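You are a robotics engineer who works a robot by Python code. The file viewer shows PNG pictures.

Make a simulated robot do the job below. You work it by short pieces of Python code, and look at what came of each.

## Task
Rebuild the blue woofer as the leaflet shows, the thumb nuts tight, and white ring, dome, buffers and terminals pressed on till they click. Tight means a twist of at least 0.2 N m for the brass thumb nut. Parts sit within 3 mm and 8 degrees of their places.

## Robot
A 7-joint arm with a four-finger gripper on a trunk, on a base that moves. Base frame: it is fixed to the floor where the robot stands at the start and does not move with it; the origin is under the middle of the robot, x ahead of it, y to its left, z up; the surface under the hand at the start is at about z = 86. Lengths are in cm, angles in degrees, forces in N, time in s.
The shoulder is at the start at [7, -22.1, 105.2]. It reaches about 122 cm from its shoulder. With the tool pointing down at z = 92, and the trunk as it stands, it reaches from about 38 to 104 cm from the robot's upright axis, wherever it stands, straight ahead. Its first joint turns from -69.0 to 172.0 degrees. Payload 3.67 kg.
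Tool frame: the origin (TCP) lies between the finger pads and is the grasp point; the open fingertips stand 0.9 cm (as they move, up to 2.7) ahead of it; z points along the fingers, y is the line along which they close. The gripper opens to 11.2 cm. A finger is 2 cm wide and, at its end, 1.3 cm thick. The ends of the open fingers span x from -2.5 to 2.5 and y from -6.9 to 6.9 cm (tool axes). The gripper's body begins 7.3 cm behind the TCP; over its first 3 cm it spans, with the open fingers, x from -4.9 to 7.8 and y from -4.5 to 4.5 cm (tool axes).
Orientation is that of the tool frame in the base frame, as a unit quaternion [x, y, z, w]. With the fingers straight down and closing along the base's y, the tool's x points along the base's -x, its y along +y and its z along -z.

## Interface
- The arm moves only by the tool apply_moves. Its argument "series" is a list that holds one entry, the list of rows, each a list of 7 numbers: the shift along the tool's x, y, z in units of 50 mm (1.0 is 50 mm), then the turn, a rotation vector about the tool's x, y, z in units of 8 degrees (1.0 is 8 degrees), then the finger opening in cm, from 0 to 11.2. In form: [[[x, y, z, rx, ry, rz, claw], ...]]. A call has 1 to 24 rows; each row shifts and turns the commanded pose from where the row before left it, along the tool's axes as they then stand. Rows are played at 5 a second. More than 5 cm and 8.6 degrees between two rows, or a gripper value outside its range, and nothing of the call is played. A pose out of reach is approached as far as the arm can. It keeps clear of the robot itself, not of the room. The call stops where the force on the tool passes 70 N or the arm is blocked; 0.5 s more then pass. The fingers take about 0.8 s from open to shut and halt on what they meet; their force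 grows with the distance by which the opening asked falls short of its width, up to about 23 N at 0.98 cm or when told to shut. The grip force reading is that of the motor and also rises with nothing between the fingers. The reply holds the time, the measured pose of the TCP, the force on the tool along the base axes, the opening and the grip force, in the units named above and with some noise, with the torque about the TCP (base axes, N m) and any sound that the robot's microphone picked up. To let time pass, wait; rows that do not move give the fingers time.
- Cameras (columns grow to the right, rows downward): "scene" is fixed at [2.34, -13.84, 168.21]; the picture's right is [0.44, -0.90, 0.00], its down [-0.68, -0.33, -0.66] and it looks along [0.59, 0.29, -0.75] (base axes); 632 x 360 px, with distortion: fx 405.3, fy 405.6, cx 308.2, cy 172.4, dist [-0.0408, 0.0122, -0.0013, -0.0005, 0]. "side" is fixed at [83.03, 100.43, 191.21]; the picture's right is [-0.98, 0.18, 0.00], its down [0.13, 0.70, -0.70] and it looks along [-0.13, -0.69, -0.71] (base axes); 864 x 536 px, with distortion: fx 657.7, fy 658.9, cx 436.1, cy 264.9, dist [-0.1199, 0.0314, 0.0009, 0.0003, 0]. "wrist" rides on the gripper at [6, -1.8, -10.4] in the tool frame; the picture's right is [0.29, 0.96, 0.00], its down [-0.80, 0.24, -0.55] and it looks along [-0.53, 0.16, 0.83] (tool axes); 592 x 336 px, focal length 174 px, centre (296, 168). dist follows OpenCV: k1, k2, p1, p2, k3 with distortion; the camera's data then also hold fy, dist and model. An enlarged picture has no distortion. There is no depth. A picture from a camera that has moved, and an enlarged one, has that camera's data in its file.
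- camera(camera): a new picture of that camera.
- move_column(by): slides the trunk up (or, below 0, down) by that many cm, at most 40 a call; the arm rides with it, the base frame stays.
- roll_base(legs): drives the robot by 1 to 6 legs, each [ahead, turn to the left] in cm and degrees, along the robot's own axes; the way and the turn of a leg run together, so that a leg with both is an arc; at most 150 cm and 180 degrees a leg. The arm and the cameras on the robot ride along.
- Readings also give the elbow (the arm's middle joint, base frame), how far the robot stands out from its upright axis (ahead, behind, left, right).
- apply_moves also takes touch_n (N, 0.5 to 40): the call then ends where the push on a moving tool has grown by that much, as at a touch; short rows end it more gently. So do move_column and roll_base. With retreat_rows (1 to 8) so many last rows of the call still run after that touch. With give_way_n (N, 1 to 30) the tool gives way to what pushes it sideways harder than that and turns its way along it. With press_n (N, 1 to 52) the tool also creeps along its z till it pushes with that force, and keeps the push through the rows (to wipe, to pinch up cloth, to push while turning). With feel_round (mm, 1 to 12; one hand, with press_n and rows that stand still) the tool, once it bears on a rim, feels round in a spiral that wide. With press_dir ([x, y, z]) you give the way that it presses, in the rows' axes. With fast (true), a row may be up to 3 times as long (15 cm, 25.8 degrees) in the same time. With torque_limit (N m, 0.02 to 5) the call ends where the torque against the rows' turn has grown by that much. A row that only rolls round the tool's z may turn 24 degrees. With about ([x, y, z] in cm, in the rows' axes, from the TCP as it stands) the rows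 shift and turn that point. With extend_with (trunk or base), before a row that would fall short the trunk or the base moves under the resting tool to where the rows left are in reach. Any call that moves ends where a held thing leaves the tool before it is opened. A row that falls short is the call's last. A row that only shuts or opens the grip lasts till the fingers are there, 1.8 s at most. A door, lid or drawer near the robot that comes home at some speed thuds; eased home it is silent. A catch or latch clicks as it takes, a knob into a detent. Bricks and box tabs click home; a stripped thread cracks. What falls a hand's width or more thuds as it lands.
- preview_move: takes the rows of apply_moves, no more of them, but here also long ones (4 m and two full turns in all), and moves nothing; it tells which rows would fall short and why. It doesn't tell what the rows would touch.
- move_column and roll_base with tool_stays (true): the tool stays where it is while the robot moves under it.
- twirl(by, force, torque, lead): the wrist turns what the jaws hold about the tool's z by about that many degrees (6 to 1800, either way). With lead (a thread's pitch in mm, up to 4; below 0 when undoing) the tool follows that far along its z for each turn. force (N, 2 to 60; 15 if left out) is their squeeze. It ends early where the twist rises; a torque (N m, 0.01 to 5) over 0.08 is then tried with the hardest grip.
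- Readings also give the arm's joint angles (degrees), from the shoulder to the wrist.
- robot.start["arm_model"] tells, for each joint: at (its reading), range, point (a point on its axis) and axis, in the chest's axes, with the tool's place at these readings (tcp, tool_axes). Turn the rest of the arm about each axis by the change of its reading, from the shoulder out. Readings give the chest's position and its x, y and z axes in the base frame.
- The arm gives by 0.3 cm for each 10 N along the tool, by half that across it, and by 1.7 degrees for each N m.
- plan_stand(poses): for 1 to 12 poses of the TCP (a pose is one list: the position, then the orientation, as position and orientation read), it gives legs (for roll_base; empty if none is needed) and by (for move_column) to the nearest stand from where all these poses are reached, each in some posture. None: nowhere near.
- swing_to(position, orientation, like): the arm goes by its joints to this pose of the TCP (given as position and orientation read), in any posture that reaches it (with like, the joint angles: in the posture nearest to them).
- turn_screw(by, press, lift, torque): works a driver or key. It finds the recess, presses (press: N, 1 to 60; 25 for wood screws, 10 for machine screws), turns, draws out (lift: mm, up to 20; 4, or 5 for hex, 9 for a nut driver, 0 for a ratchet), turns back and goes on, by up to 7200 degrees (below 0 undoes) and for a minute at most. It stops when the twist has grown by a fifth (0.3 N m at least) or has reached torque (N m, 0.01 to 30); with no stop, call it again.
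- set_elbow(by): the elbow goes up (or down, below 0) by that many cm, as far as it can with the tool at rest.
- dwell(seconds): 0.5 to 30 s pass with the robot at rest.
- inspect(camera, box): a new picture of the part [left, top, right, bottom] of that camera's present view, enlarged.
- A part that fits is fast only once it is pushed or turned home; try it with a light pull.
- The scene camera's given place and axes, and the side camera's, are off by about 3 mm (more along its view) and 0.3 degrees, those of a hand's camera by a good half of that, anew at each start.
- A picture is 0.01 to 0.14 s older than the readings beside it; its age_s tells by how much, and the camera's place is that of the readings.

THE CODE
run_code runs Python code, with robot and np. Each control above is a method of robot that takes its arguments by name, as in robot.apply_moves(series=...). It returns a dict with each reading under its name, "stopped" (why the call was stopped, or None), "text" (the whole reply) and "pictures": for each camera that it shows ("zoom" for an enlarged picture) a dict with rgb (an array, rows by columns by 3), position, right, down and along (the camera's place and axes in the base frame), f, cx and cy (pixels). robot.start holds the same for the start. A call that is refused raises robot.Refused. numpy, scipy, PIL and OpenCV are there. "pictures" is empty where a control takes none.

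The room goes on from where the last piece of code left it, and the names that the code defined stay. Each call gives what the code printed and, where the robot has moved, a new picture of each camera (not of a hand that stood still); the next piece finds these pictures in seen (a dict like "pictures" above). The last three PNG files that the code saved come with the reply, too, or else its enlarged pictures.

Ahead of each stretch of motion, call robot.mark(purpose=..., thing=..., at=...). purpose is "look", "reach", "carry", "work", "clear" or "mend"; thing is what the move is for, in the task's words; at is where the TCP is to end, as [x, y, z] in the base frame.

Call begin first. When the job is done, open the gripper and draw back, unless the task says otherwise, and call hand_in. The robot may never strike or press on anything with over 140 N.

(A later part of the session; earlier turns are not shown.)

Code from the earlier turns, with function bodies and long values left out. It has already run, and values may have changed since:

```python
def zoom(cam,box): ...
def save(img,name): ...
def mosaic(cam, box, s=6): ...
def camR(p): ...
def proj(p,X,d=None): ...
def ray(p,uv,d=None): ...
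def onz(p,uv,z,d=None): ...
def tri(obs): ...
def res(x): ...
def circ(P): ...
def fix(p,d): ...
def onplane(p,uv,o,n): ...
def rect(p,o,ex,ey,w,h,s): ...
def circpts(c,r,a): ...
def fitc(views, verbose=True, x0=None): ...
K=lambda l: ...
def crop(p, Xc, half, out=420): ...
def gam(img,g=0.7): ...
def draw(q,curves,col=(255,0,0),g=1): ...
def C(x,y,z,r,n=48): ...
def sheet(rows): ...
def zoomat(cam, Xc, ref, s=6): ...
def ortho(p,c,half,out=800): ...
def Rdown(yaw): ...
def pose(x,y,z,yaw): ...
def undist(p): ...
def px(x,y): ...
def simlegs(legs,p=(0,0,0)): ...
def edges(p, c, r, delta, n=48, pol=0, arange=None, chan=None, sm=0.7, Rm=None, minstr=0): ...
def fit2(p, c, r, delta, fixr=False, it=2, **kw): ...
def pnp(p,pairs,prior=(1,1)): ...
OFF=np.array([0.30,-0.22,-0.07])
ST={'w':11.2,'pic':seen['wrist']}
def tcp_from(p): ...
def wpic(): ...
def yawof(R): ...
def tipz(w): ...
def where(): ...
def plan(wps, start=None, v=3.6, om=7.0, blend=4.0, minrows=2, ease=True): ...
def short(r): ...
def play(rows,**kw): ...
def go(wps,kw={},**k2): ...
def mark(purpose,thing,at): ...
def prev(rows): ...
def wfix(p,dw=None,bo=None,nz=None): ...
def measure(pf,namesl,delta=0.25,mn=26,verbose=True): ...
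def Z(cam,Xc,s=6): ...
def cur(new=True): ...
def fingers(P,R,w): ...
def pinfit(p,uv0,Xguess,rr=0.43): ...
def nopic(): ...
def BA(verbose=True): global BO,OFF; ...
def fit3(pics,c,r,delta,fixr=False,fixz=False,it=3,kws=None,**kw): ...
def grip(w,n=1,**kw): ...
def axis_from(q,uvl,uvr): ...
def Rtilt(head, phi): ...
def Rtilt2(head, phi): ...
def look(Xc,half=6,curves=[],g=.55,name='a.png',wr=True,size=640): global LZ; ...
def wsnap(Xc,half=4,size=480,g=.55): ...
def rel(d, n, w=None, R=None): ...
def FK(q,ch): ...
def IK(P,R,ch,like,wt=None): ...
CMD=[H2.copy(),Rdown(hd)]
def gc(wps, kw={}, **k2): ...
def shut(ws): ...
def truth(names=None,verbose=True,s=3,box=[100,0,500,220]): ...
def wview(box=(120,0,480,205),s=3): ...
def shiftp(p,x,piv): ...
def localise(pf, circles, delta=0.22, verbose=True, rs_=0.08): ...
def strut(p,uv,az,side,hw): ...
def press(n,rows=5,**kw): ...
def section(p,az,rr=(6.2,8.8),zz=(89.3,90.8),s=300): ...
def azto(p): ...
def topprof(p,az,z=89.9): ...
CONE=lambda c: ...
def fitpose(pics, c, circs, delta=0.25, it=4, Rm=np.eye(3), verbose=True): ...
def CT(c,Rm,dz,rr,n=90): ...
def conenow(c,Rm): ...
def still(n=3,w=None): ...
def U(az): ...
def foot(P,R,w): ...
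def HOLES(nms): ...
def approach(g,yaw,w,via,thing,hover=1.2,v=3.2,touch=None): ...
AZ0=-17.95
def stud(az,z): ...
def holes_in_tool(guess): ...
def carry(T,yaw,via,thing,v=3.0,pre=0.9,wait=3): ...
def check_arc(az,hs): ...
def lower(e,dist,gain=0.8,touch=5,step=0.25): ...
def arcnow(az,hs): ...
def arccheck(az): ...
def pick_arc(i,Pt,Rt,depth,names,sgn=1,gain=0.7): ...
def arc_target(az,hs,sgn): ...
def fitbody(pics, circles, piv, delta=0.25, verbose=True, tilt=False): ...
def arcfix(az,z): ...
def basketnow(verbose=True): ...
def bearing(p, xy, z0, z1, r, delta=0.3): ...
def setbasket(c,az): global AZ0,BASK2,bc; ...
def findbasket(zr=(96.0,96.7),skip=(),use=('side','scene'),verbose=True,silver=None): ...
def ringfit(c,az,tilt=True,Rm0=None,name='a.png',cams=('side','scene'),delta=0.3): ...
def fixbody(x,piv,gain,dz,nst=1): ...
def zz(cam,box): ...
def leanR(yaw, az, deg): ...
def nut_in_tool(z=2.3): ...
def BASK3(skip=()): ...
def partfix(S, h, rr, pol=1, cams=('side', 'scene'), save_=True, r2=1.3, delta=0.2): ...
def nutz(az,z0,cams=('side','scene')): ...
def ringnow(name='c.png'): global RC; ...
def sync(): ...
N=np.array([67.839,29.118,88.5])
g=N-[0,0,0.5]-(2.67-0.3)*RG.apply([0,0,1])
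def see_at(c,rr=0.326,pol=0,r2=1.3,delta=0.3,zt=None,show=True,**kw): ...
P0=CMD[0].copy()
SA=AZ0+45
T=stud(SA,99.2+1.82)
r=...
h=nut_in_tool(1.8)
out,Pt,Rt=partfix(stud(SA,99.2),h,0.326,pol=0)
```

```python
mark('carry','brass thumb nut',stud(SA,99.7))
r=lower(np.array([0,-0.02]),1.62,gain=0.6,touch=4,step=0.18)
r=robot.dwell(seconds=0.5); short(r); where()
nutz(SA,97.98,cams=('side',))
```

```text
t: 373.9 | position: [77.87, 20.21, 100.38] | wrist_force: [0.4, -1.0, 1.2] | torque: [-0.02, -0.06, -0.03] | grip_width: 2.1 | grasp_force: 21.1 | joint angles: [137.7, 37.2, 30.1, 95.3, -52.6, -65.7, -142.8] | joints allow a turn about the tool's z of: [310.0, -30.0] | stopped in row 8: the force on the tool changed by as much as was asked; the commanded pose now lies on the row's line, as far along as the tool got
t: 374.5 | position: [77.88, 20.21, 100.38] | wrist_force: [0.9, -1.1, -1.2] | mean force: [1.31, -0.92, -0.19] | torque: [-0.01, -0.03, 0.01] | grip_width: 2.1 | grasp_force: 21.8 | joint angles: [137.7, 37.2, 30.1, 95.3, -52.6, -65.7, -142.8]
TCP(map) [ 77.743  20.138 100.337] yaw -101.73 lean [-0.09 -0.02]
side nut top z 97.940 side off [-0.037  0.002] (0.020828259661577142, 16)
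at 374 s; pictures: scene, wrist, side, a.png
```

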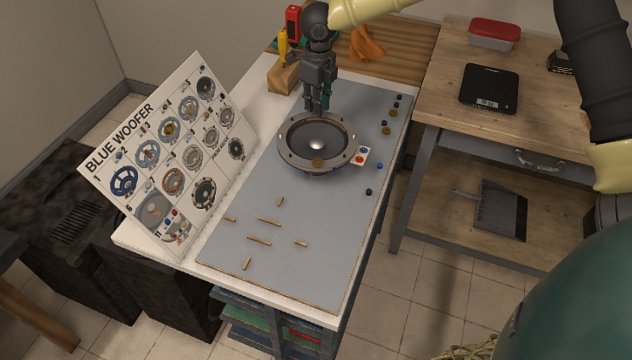

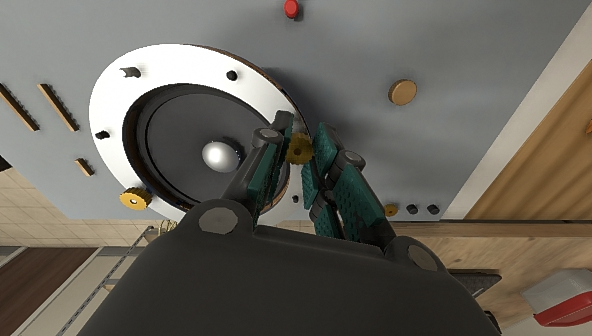

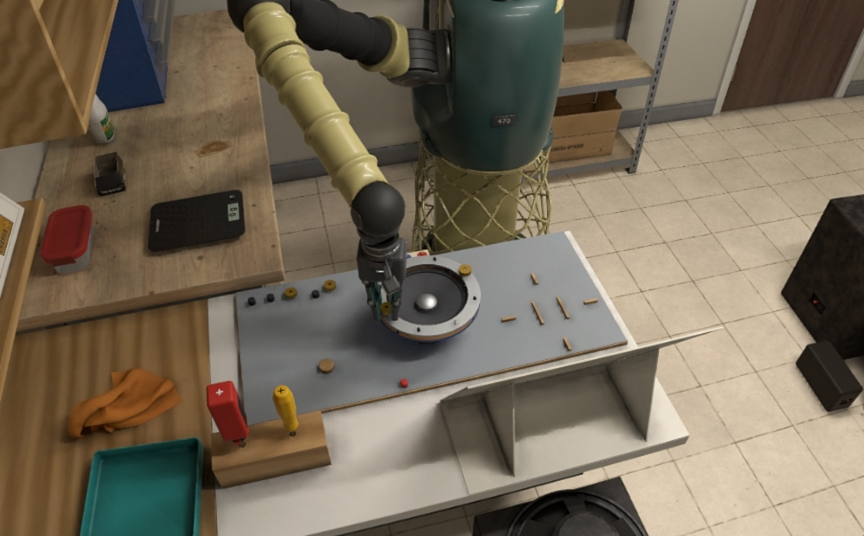

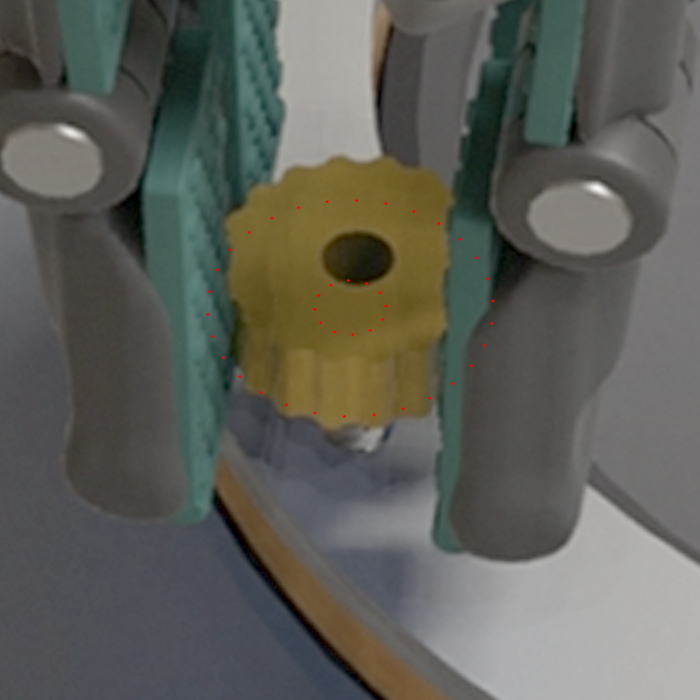

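```python
mark('work','brass thumb nut',stud(SA,99.4))
w=ST['w']
rows=rel([0.06,-0.04,0],1,R=CMD[1])+still(3)+[[0,0,0,0,0,1.4,w]]+[[0,0,0,0,0,2.6,w]]*7+[[0,0,0,0,0,1.3,w]]+still(1)
r=play(rows,press_n=3,torque_limit=0.15)
print(r.get('mean force')); where()
nutz(SA,97.98)
```

```text
t: 378.0 | position: [77.95, 20.26, 99.65] | wrist_force: [0.8, 1.0, 3.9] | torque: [0.08, -0.01, 0.02] | grip_width: 2.1 | grasp_force: 21.4 | joint angles: [144.6, 8.9, -2.7, 95.5, -7.4, -48.7, -7.7] | joints allow a turn about the tool's z of: [130.0, -200.0]
None
TCP(map) [77.93  20.163 99.646] yaw 90.76 lean [0.05 0.02]
side nut top z 97.881 side off [-0.014  0.001] (0.0012926400997818333, 40)
scene nut top z 97.828 side off [ 0.078 -0.175] (0.010115085924088857, 11)
at 378 s; pictures: scene, wrist, side, a.png
```

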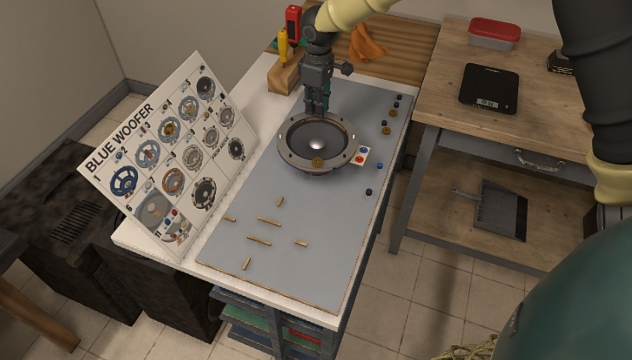

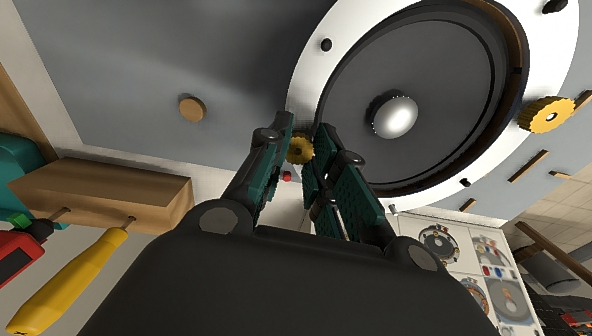

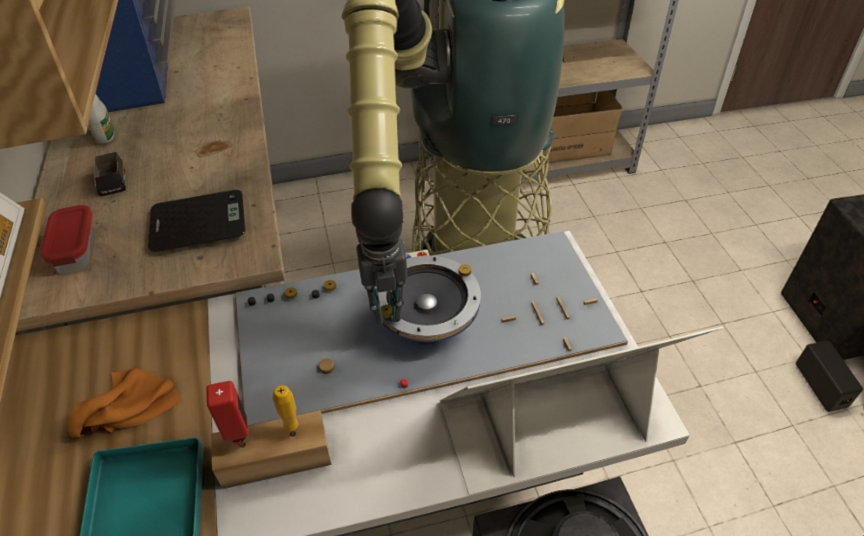

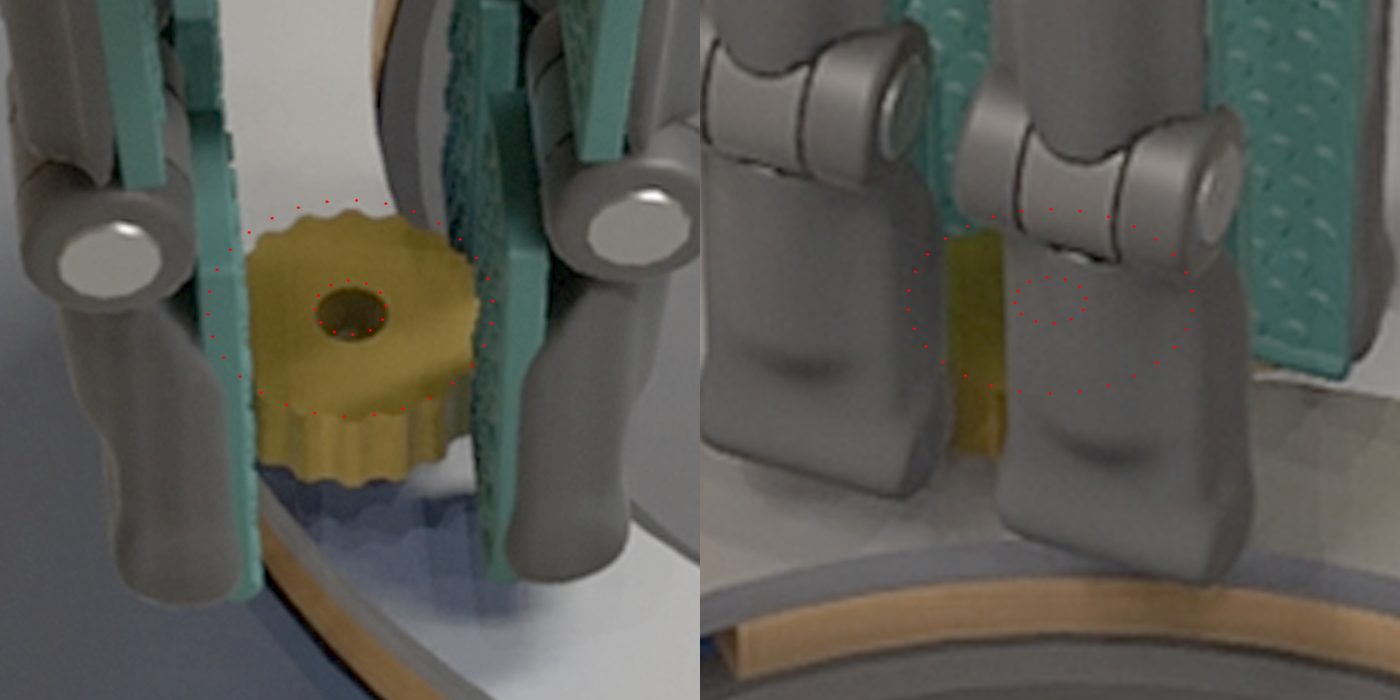

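```python
def tighten(az,maxcalls=2):
    for k in range(maxcalls):
        r=robot.twirl(by=1800 if k==0 else 720,force=15,torque=0.3,lead=1.0); ST['w']=r['grip_width']; ST['r']=r
        print({k_:r[k_] for k_ in('t','position','mean force','grip_width','fingers rolled','strokes','stopped') if k_ in r},[l for l in r['text'].split('\n') if 'sound' in l or 'heard' in l])
        if r['stopped'] or r['position'][2]<99.15: break
    where()
    return r
def nutcheck(az,z=97.56):
    S=stud(az,z); ps=[Z('side',S),Z('scene',S)]
    print(S,fit3(ps,S,0.326,0.15,n=40,pol=1,fixr=True,chan=[1,0.5,-1.5]))
    save(np.hstack([draw(crop(p,S-[0,0,.6],3.2,700),[C(*S,.326,12),C(*S,1.3,30)],g=.6) for p in ps]),'a.png')
r=play(rel([0,0,0.16],1))
r=tighten(SA,1)
findbasket(zr=(96.4,96.8),silver=(96.45,97.15),skip=(1,5)); x=ringnow(); nutcheck(SA); h=nut_in_tool(1.9)
```

```text
t: 378.3 | position: [77.95, 20.26, 99.65] | wrist_force: [0.8, 0.7, 0.8] | torque: [0.05, -0.01, -0.06] | grip_width: 2.1 | grasp_force: 21.8 | joint angles: [144.7, 8.9, -2.7, 95.5, -7.4, -48.7, -7.7] | joints allow a turn about the tool's z of: [130.0, -200.0]
{'t': 443.6, 'position': [77.97, 20.31, 99.45], 'mean force': [0.23, 0.34, -0.23], 'grip_width': 3.2, 'fingers rolled': 1190.0, 'strokes': 8, 'stopped': None} []
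TCP(map) [77.752 20.082 99.379] yaw -21.38 lean [-0.05 -0.04]
basket [69.516 16.15 ] az -19.09 n 21 inl 19 med 0.007
body shift [0.001 0.028 0.019] turn [0.014 0.022 0.   ] inliers 308 / 341
ring [69.465 16.088 96.291]
[77.879 20.148 97.56 ] (array([77.881, 20.188, 97.636,  0.326]), 0.032, 20)
hole in tool [ 0.074 -0.024  1.658] (0.002, 49)
at 444 s; pictures: scene, wrist, side, a.png, b.png
```

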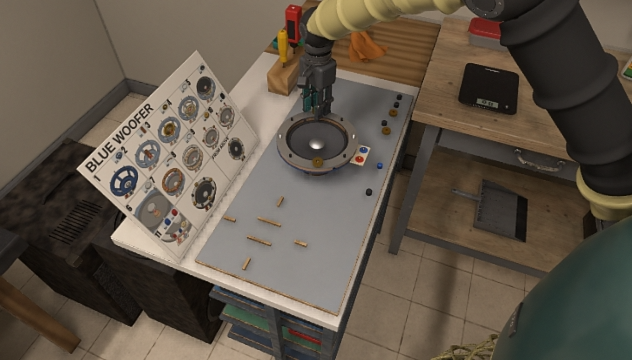

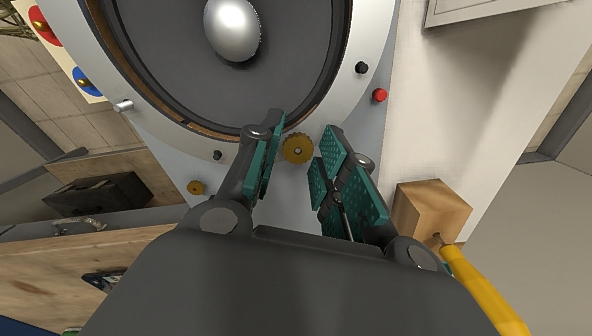

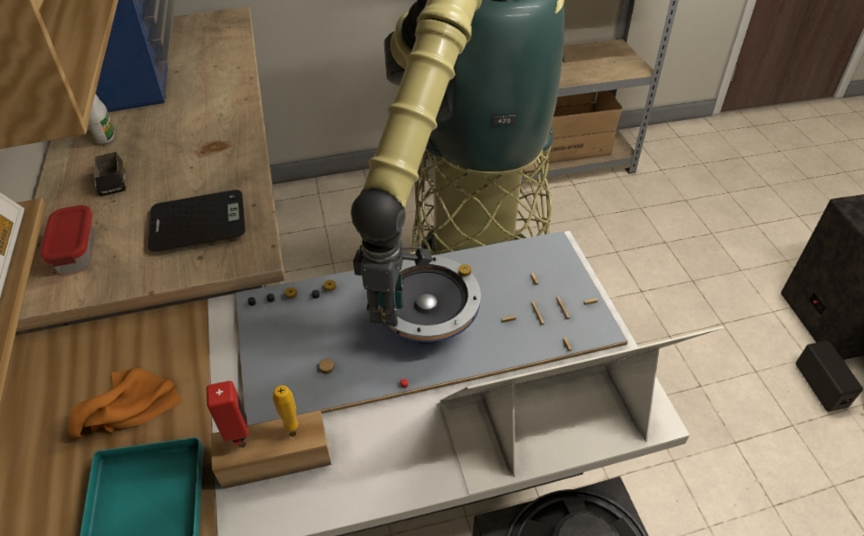

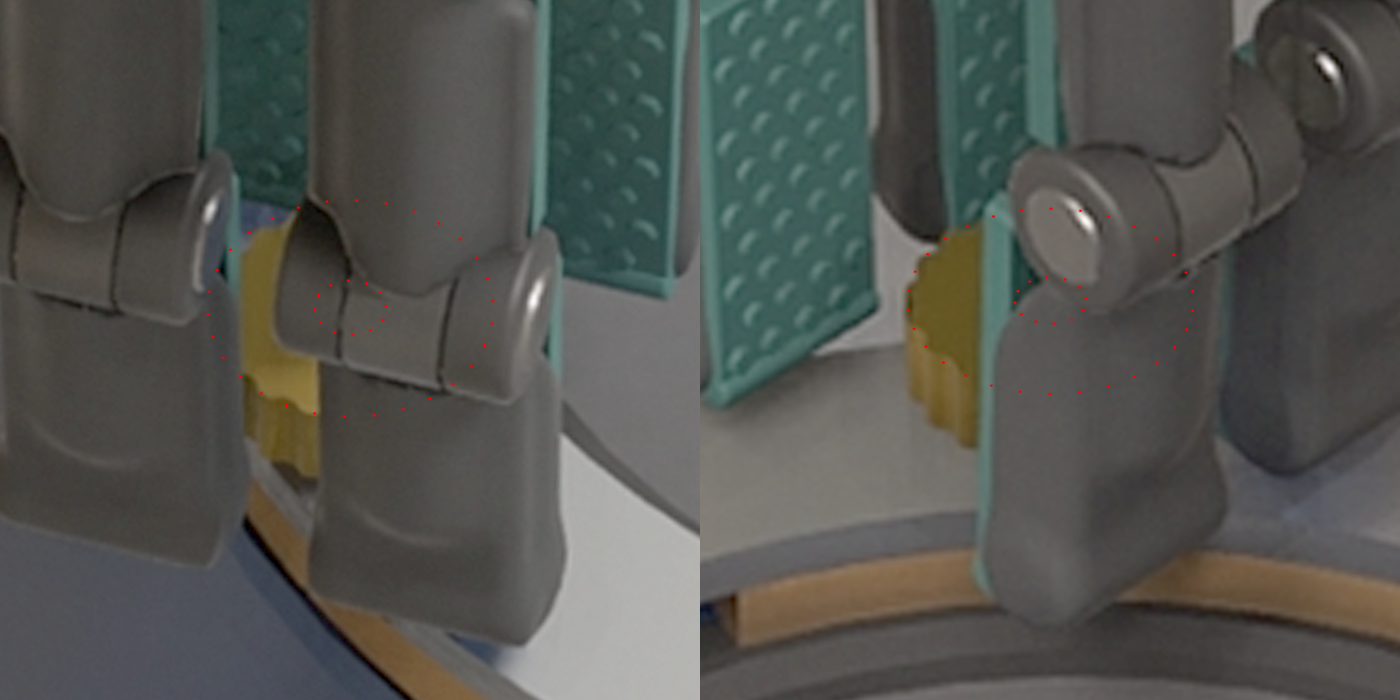

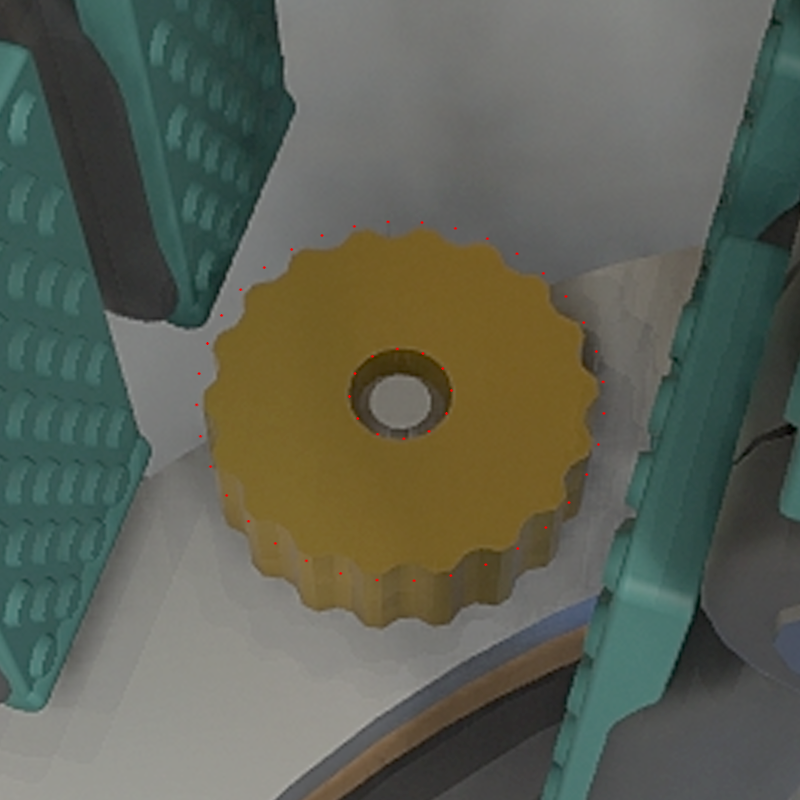

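```python
r=robot.twirl(by=720,force=15,torque=0.3,lead=1.0); ST['w']=r['grip_width']; ST['r']=r; print(r['text'])
where(); findbasket(zr=(96.4,96.8),silver=(96.45,97.15),skip=(1,5)); x=ringnow(); nutcheck(SA); h=nut_in_tool(1.9)
```

```text
t: 463.7
position: [78.0, 20.34, 99.43]
orientation: [-0.675, 0.737, 0.0, -0.003]
wrist_force: [0.0, -0.3, -0.8]
mean force: [-0.38, 0.1, 0.06]
torque: [-0.01, -0.04, -0.02]
grip_width: 3.14
grasp_force: 0.0
joint angles: [144.3, 8.7, -3.0, 95.2, -6.7, -49.0, -2.5]
elbow: [72.8, -17.65, 150.32]
trunk travel left (down, up): [-55.7, 28.3]
robot x, y, heading: [39.22, -55.33, 85.7]
stands out: [84.0, 28.0, 30.0, 37.3]
chest position: [39.53, -55.17, 110.85]
chest axes: [[0.0773, 0.997, -0.0002], [-0.997, 0.0773, 0.0003], [0.0004, 0.0002, 1.0]]
fingers rolled: 115.0
strokes: 3
stopped: the twist at the wrist rose to the torque asked for
TCP(map) [77.96  20.222 99.364] yaw 84.99 lean [-0.28 -0.35]
basket [69.517 16.147] az -19.08 n 19 inl 19 med 0.005
body shift [ 0.006 -0.001  0.008] turn [0.004 0.075 0.   ] inliers 331 / 373
ring [69.47  16.087 96.28 ]
[77.88  20.145 97.56 ] (array([77.876, 20.257, 97.624,  0.326]), 0.006, 60)
hole in tool [0.123 0.011 1.635] (0.001, 50)
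at 464 s; pictures: scene, wrist, side, a.png, b.png
```

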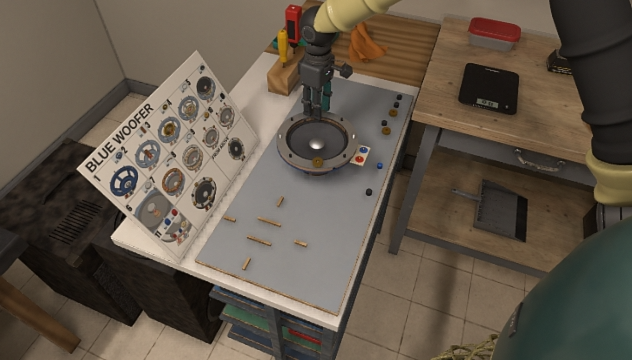

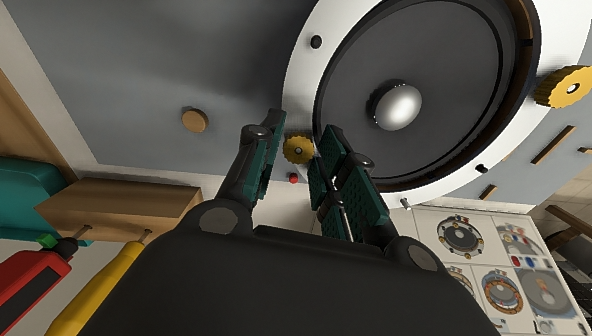

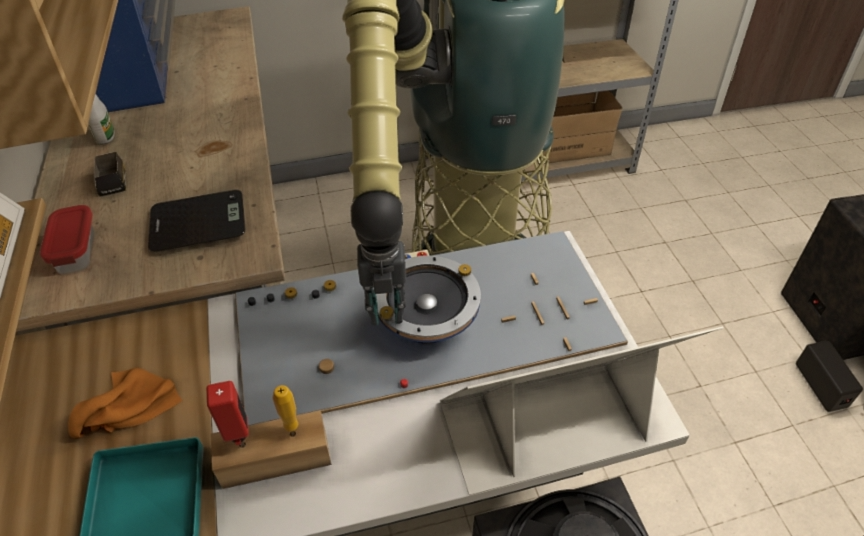

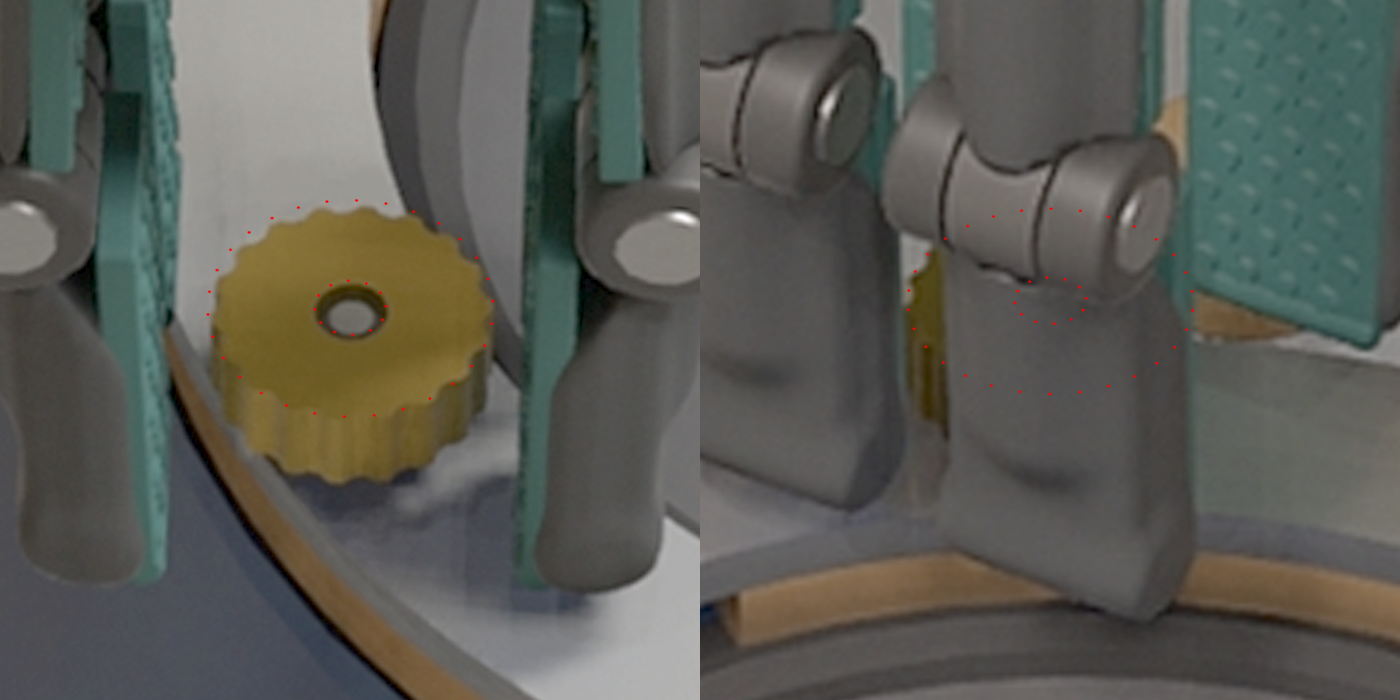

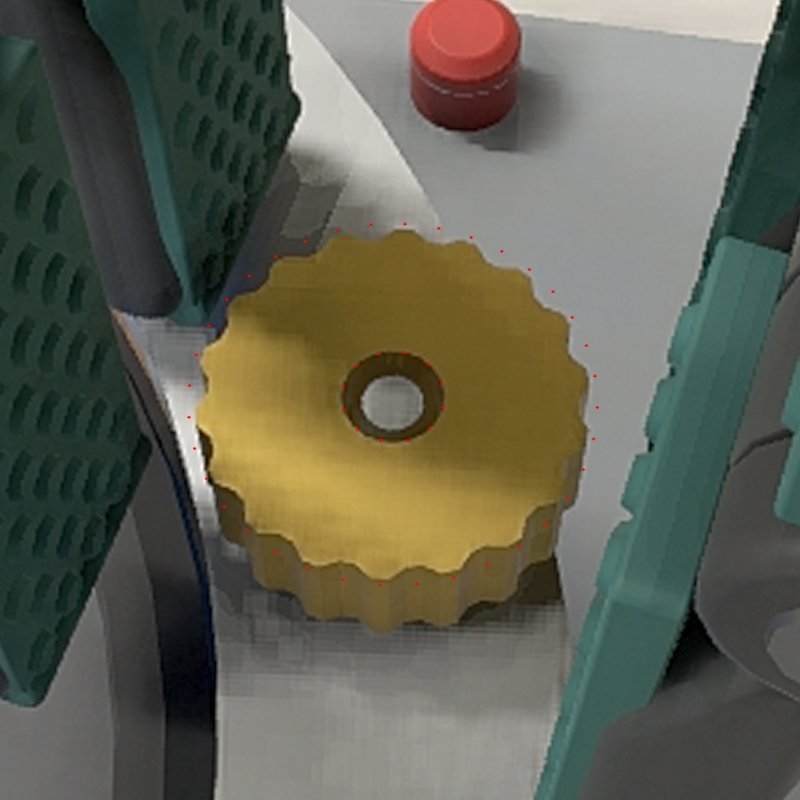

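```python
def leave(thing,dz=1.5,w=None):
    P,R=cur(); rp=np.array(ST['r']['position'])+OFF; CMD[0]=(P+rp)/2; CMD[1]=R; P0=CMD[0].copy()
    mark('clear',thing,P0+[0,0,3.2]); gc([(P0+[0,0,dz],None,w)],v=0.8,ease=False); return P0
P0=leave('brass thumb nut',w=3.4)
N=np.array([88.365,2.822,88.5]); g=N+[0,0,2.67-0.78]
mark('reach','brass thumb nut',g)
gc([(P0+[0.3,-0.3,3.2],92,3.5),(np.r_[g[:2]+[-1.2,2],100.5],180,3.5),(g+[0,0,4.5],208.5,3.5),(g+[0,0,1.15],None,3.5)],v=3.0,blend=2.5)
play(still(2))
Pt,Rt=see_at(N)
look(N+[1,0.5,1],6,fingers(Pt,Rt,3.5),size=800,wr=False)
```

```text
t: 464.7 | position: [77.75, 20.29, 100.91] | wrist_force: [0.8, 0.6, -0.2] | torque: [-0.01, 0.0, 0.03] | grip_width: 3.36 | grasp_force: 0.0 | joint angles: [145.3, 8.6, -2.9, 94.9, -6.6, -50.4, -2.5] | joints allow a turn about the tool's z of: [130.0, -210.0]
t: 469.3 | position: [88.34, 2.85, 91.49] | wrist_force: [0.2, 0.3, 0.0] | torque: [-0.03, 0.0, -0.01] | grip_width: 3.48 | grasp_force: 0.1 | joint angles: [154.9, 42.9, 1.6, 116.4, -56.5, -48.7, -98.0] | joints allow a turn about the tool's z of: [340.0, -80.0]
t: 469.7 | position: [88.29, 2.82, 91.48] | wrist_force: [-0.3, 0.6, -0.5] | mean force: [0.13, -0.14, 0.02] | torque: [-0.03, 0.02, -0.01] | grip_width: 3.48 | grasp_force: 0.0 | joint angles: [154.9, 42.9, 1.5, 116.5, -56.6, -48.6, -97.8] | joints allow a turn about the tool's z of: [340.0, -80.0]
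seen off [0.055 0.112 0.037] (0.002, 50) true TCP [88.273  2.718 91.529] CMD [88.365  2.822 91.54 ] thing in tool [ 0.137 -0.042  3.028]
at 470 s; pictures: scene, wrist, side, b.png, a.png
```

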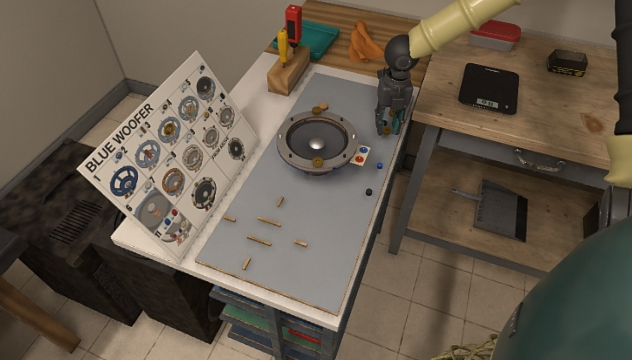

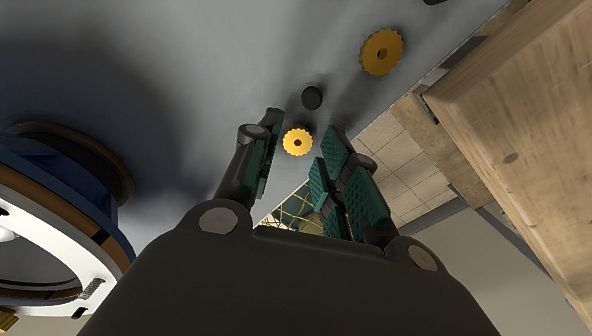

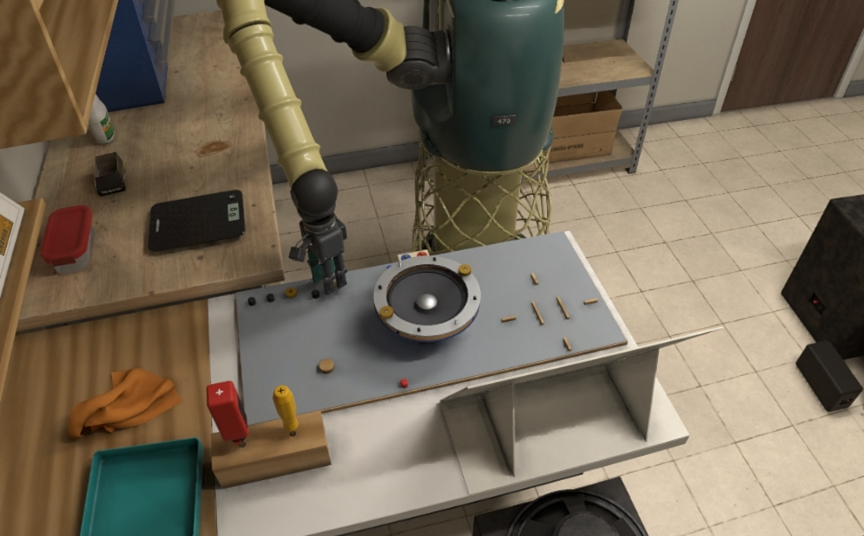

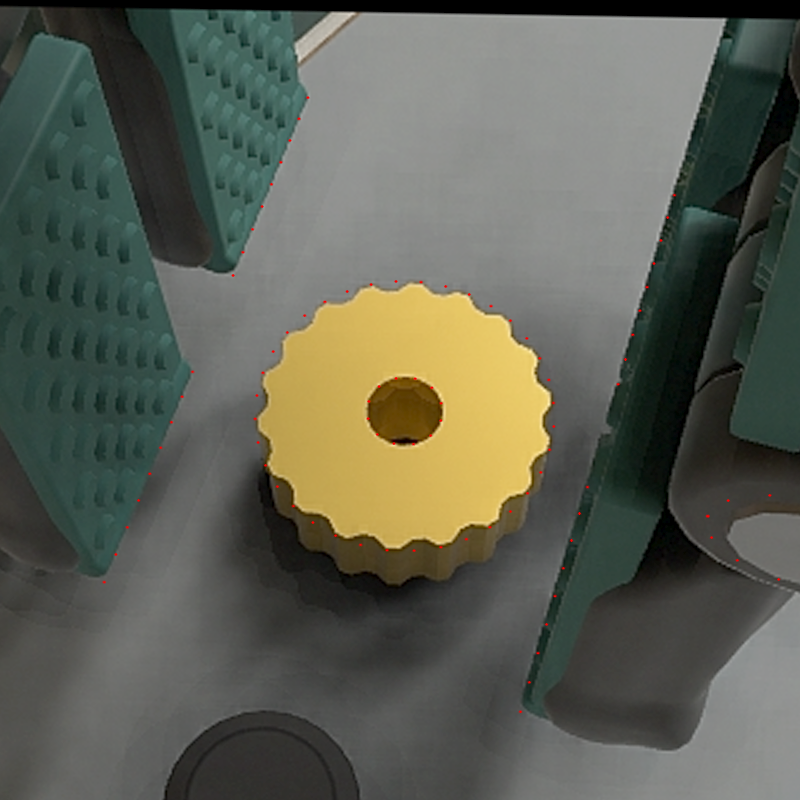

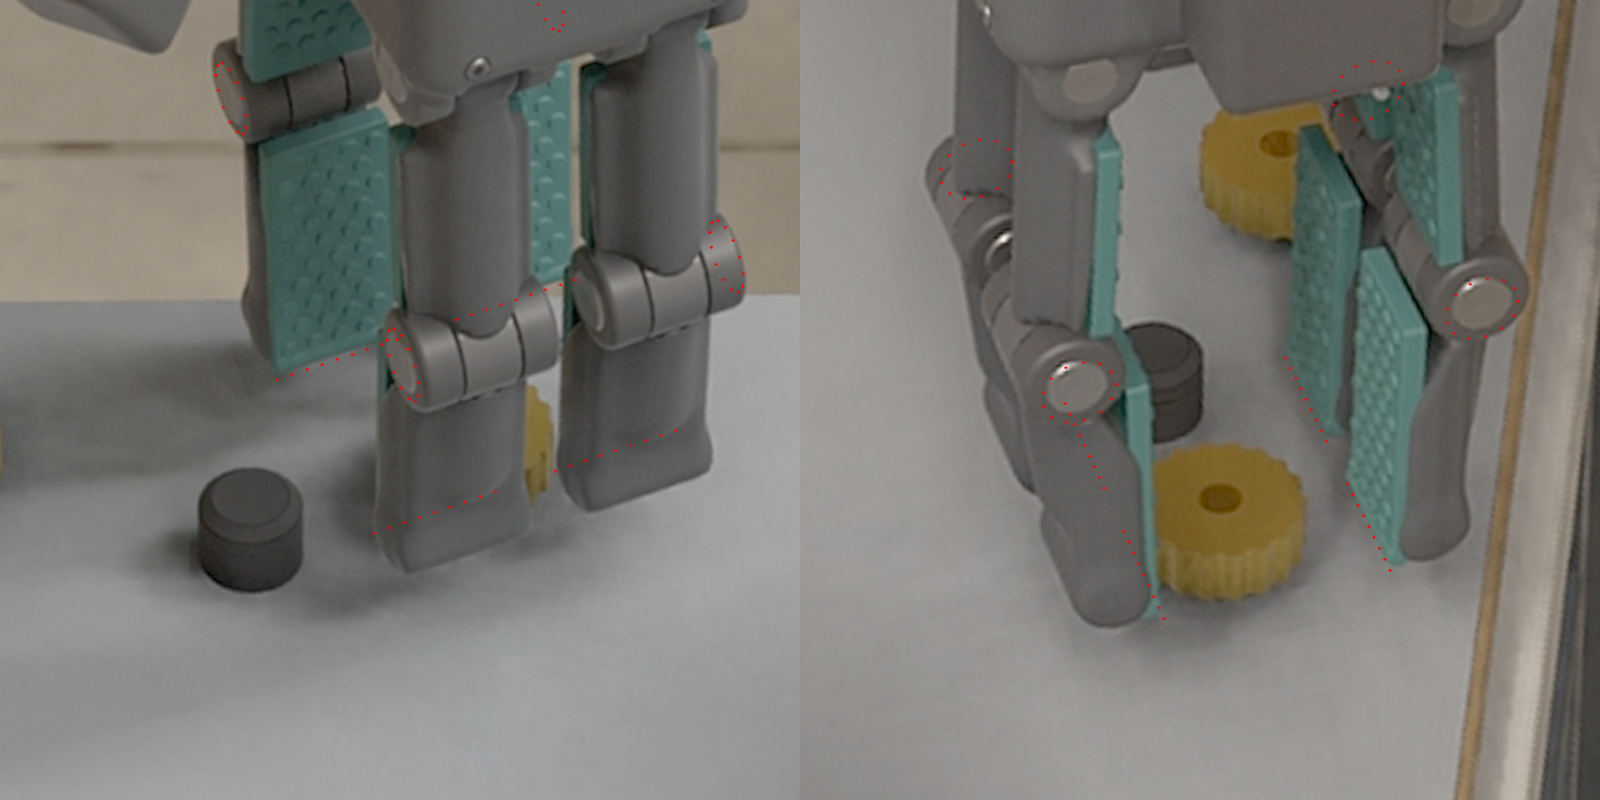

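```python
def grab_nut(N,g,Pt):
    CMD[0]=CMD[0]+0.55*(Pt-CMD[0])
    r=gc([(g,None,ST['w'])],v=0.25,minrows=2,ease=False,kw=dict(touch_n=4)); assert not r['stopped']
    Pt,Rt=see_at(N,show=False); e=(N-Pt)[:2]; assert np.linalg.norm(e)<0.3
    r=play(rel([0.6*e[0],0.6*e[1],0],1,w=3.05,R=CMD[1]))
    r=shut([2.7,2.35,2.0,1.6,1.0]); assert 1.95<r['grip_width']<2.45
    CMD[0]=np.r_[N[:2],Pt[2]]; return Pt[2]-N[2]
def nut_h(z):
    P,R=cur(); c=P+R.apply([0,0,z]); p=Z('wrist',c,4)
    o=fit3([p],c,0.326,0.25,n=48,pol=0,fixr=True,fixz=True); h=R.inv().apply(o[0][:3]-P); print('hole in tool',h,o[1:]); return h
hz=grab_nut(N,g,Pt); P0=CMD[0].copy()
SA=AZ0+135; T=stud(SA,99.15+hz)
r=carry(T,257,[(P0+[0,0,2.5],None,None),(np.r_[P0[:2]+[-2.5,2.5],102.8],215,None),(np.r_[T[:2]+[1.8,-1.5],103.3],255,None)],'brass thumb nut',v=3.0,pre=0.8)
h=nut_h(hz)
out,Pt,Rt=partfix(stud(SA,99.15),h,0.326,pol=0)
```

```text
t: 471.1 | position: [88.39, 3.13, 90.42] | wrist_force: [-0.4, 0.2, -0.5] | torque: [0.0, 0.03, -0.02] | grip_width: 3.48 | grasp_force: 0.0 | joint angles: [153.4, 42.7, 1.7, 116.2, -57.0, -47.5, -97.6] | joints allow a turn about the tool's z of: [350.0, -80.0]
seen off [ 0.102 -0.077  0.012] (0.003, 50) true TCP [88.321  3.019 90.411] CMD [88.365  2.822 90.39 ] thing in tool [-0.053  0.198  1.911]
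t: 471.9 | position: [88.44, 2.93, 90.47] | wrist_force: [-0.2, 0.4, -0.1] | torque: [-0.03, 0.01, -0.01] | grip_width: 3.08 | grasp_force: 0.1 | joint angles: [153.7, 42.8, 1.4, 116.4, -57.1, -47.4, -97.7] | joints allow a turn about the tool's z of: [350.0, -80.0]
t: 473.2 | position: [88.43, 2.94, 90.51] | wrist_force: [-0.3, -1.1, 2.1] | mean force: [-0.08, 0.01, 0.63] | torque: [0.0, 0.01, 0.05] | grip_width: 2.32 | grasp_force: 22.2 | joint angles: [153.8, 42.6, 1.3, 116.5, -57.2, -47.3, -97.5] | joints allow a turn about the tool's z of: [350.0, -80.0]
t: 476.9 | position: [65.41, 24.62, 101.97] | wrist_force: [-0.6, 0.0, -0.9] | torque: [0.0, 0.01, 0.02] | grip_width: 2.26 | grasp_force: 21.5 | joint angles: [134.4, 25.5, 34.4, 90.4, -46.1, -64.9, -136.9] | joints allow a turn about the tool's z of: [240.0, -40.0]
t: 478.3 | position: [65.56, 24.55, 101.12] | wrist_force: [0.2, 0.4, -0.2] | mean force: [-0.42, -0.01, -0.43] | torque: [0.02, 0.0, 0.01] | grip_width: 2.26 | grasp_force: 21.1 | joint angles: [134.0, 25.6, 34.1, 90.8, -46.4, -64.1, -136.7] | joints allow a turn about the tool's z of: [240.0, -40.0]
hole in tool [ 0.01  -0.029  1.911] (0.003, 50)
true TCP [ 65.493  24.413 101.155] yaw -102.93 lean [0.2  0.16] corr [ 0.066 -0.098  0.058] [ 0.09  -0.203  0.001] inliers 116 / 166
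by wrist [ 0.009 -0.05   0.094]
by side [ 0.076 -0.01   0.094] (0.0005868151388899179, 40)
by scene [0.025 0.001 0.094] (0.02914867871370802, 14)
at 478 s; pictures: scene, wrist, side, a.png
```

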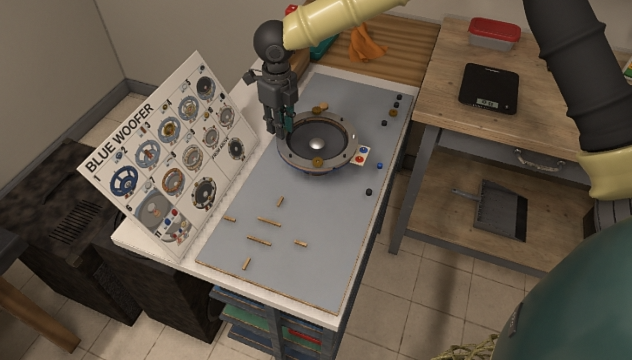

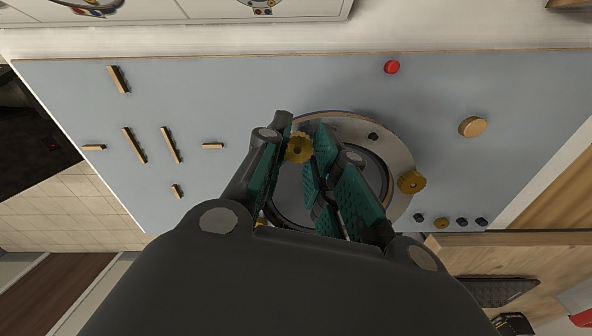

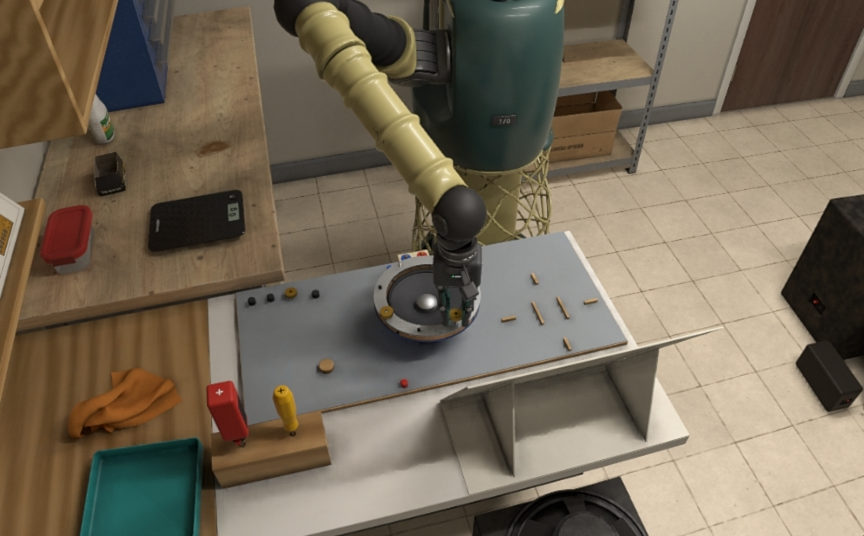

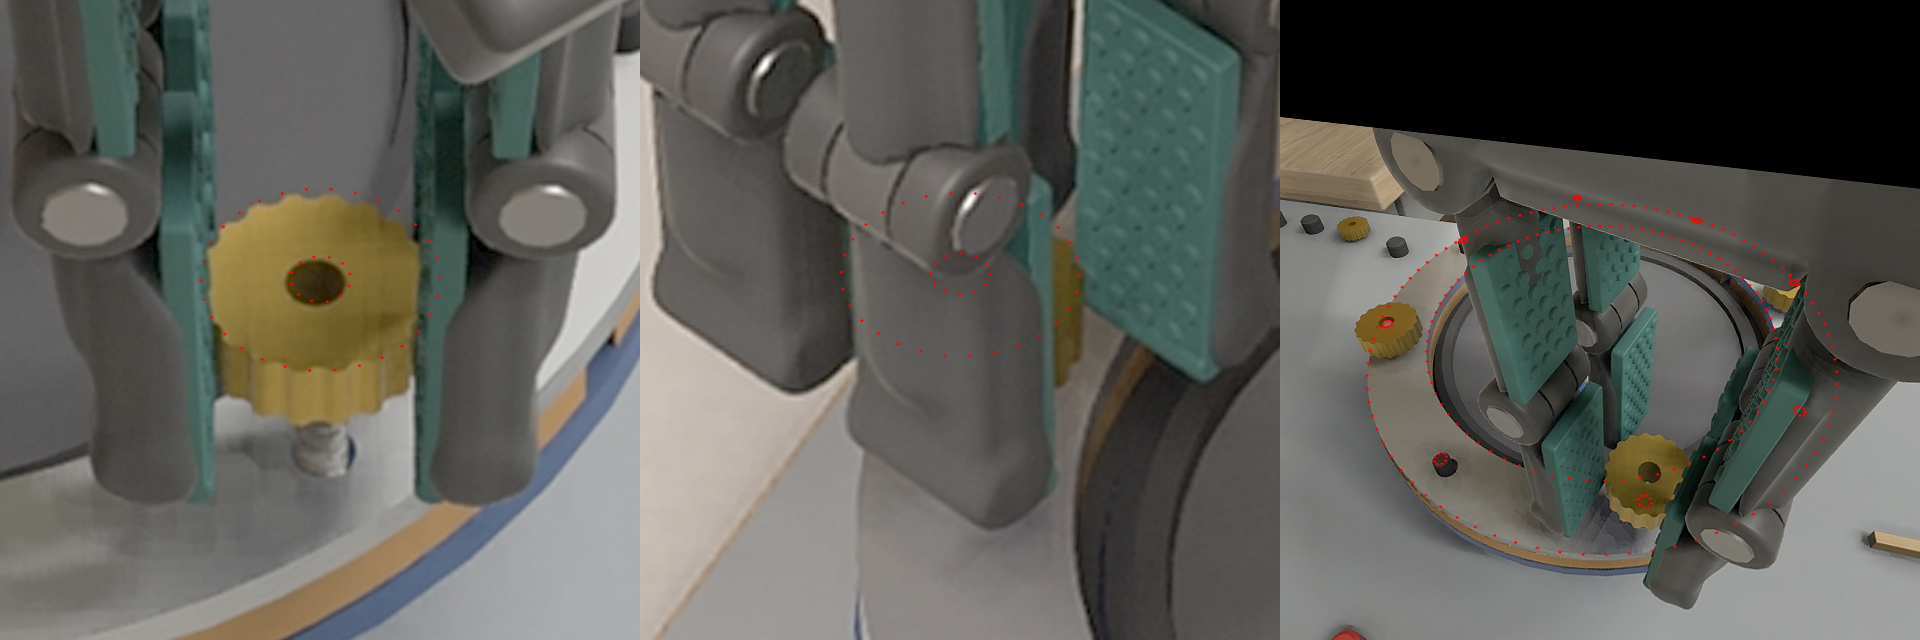

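```python
def start_nut(SA,e,top):
    mark('carry','brass thumb nut',stud(SA,99.9))
    r=lower(np.array(e),top-98.5,gain=0.7,touch=3.5,step=0.16)
    f=np.array(r['wrist_force'])
    out,Pt,Rt=partfix(stud(SA,98.55),h,0.326,pol=0,cams=('side',))
    return out
out=start_nut(SA,[0.07,-0.02],99.24)
```

```text
t: 480.0 | position: [65.56, 24.56, 100.76] | wrist_force: [0.9, 1.7, 1.0] | torque: [0.08, -0.02, 0.02] | grip_width: 2.26 | grasp_force: 21.4 | joint angles: [133.9, 25.5, 33.9, 91.0, -46.6, -63.7, -136.5] | joints allow a turn about the tool's z of: [240.0, -40.0] | stopped in row 6: the force on the tool changed by as much as was asked; the commanded pose now lies on the row's line, as far along as the tool got
true TCP [ 65.446  24.426 100.721] yaw -102.97 lean [0.22 0.21] corr [ 0.034 -0.023  0.091] [-0.017 -0.22   0.001] inliers 105 / 140
by wrist [-0.037 -0.035  0.26 ]
by side [ 0.006 -0.     0.26 ] (0.0017636470423094408, 40)
at 480 s; pictures: scene, wrist, side, a.png
```

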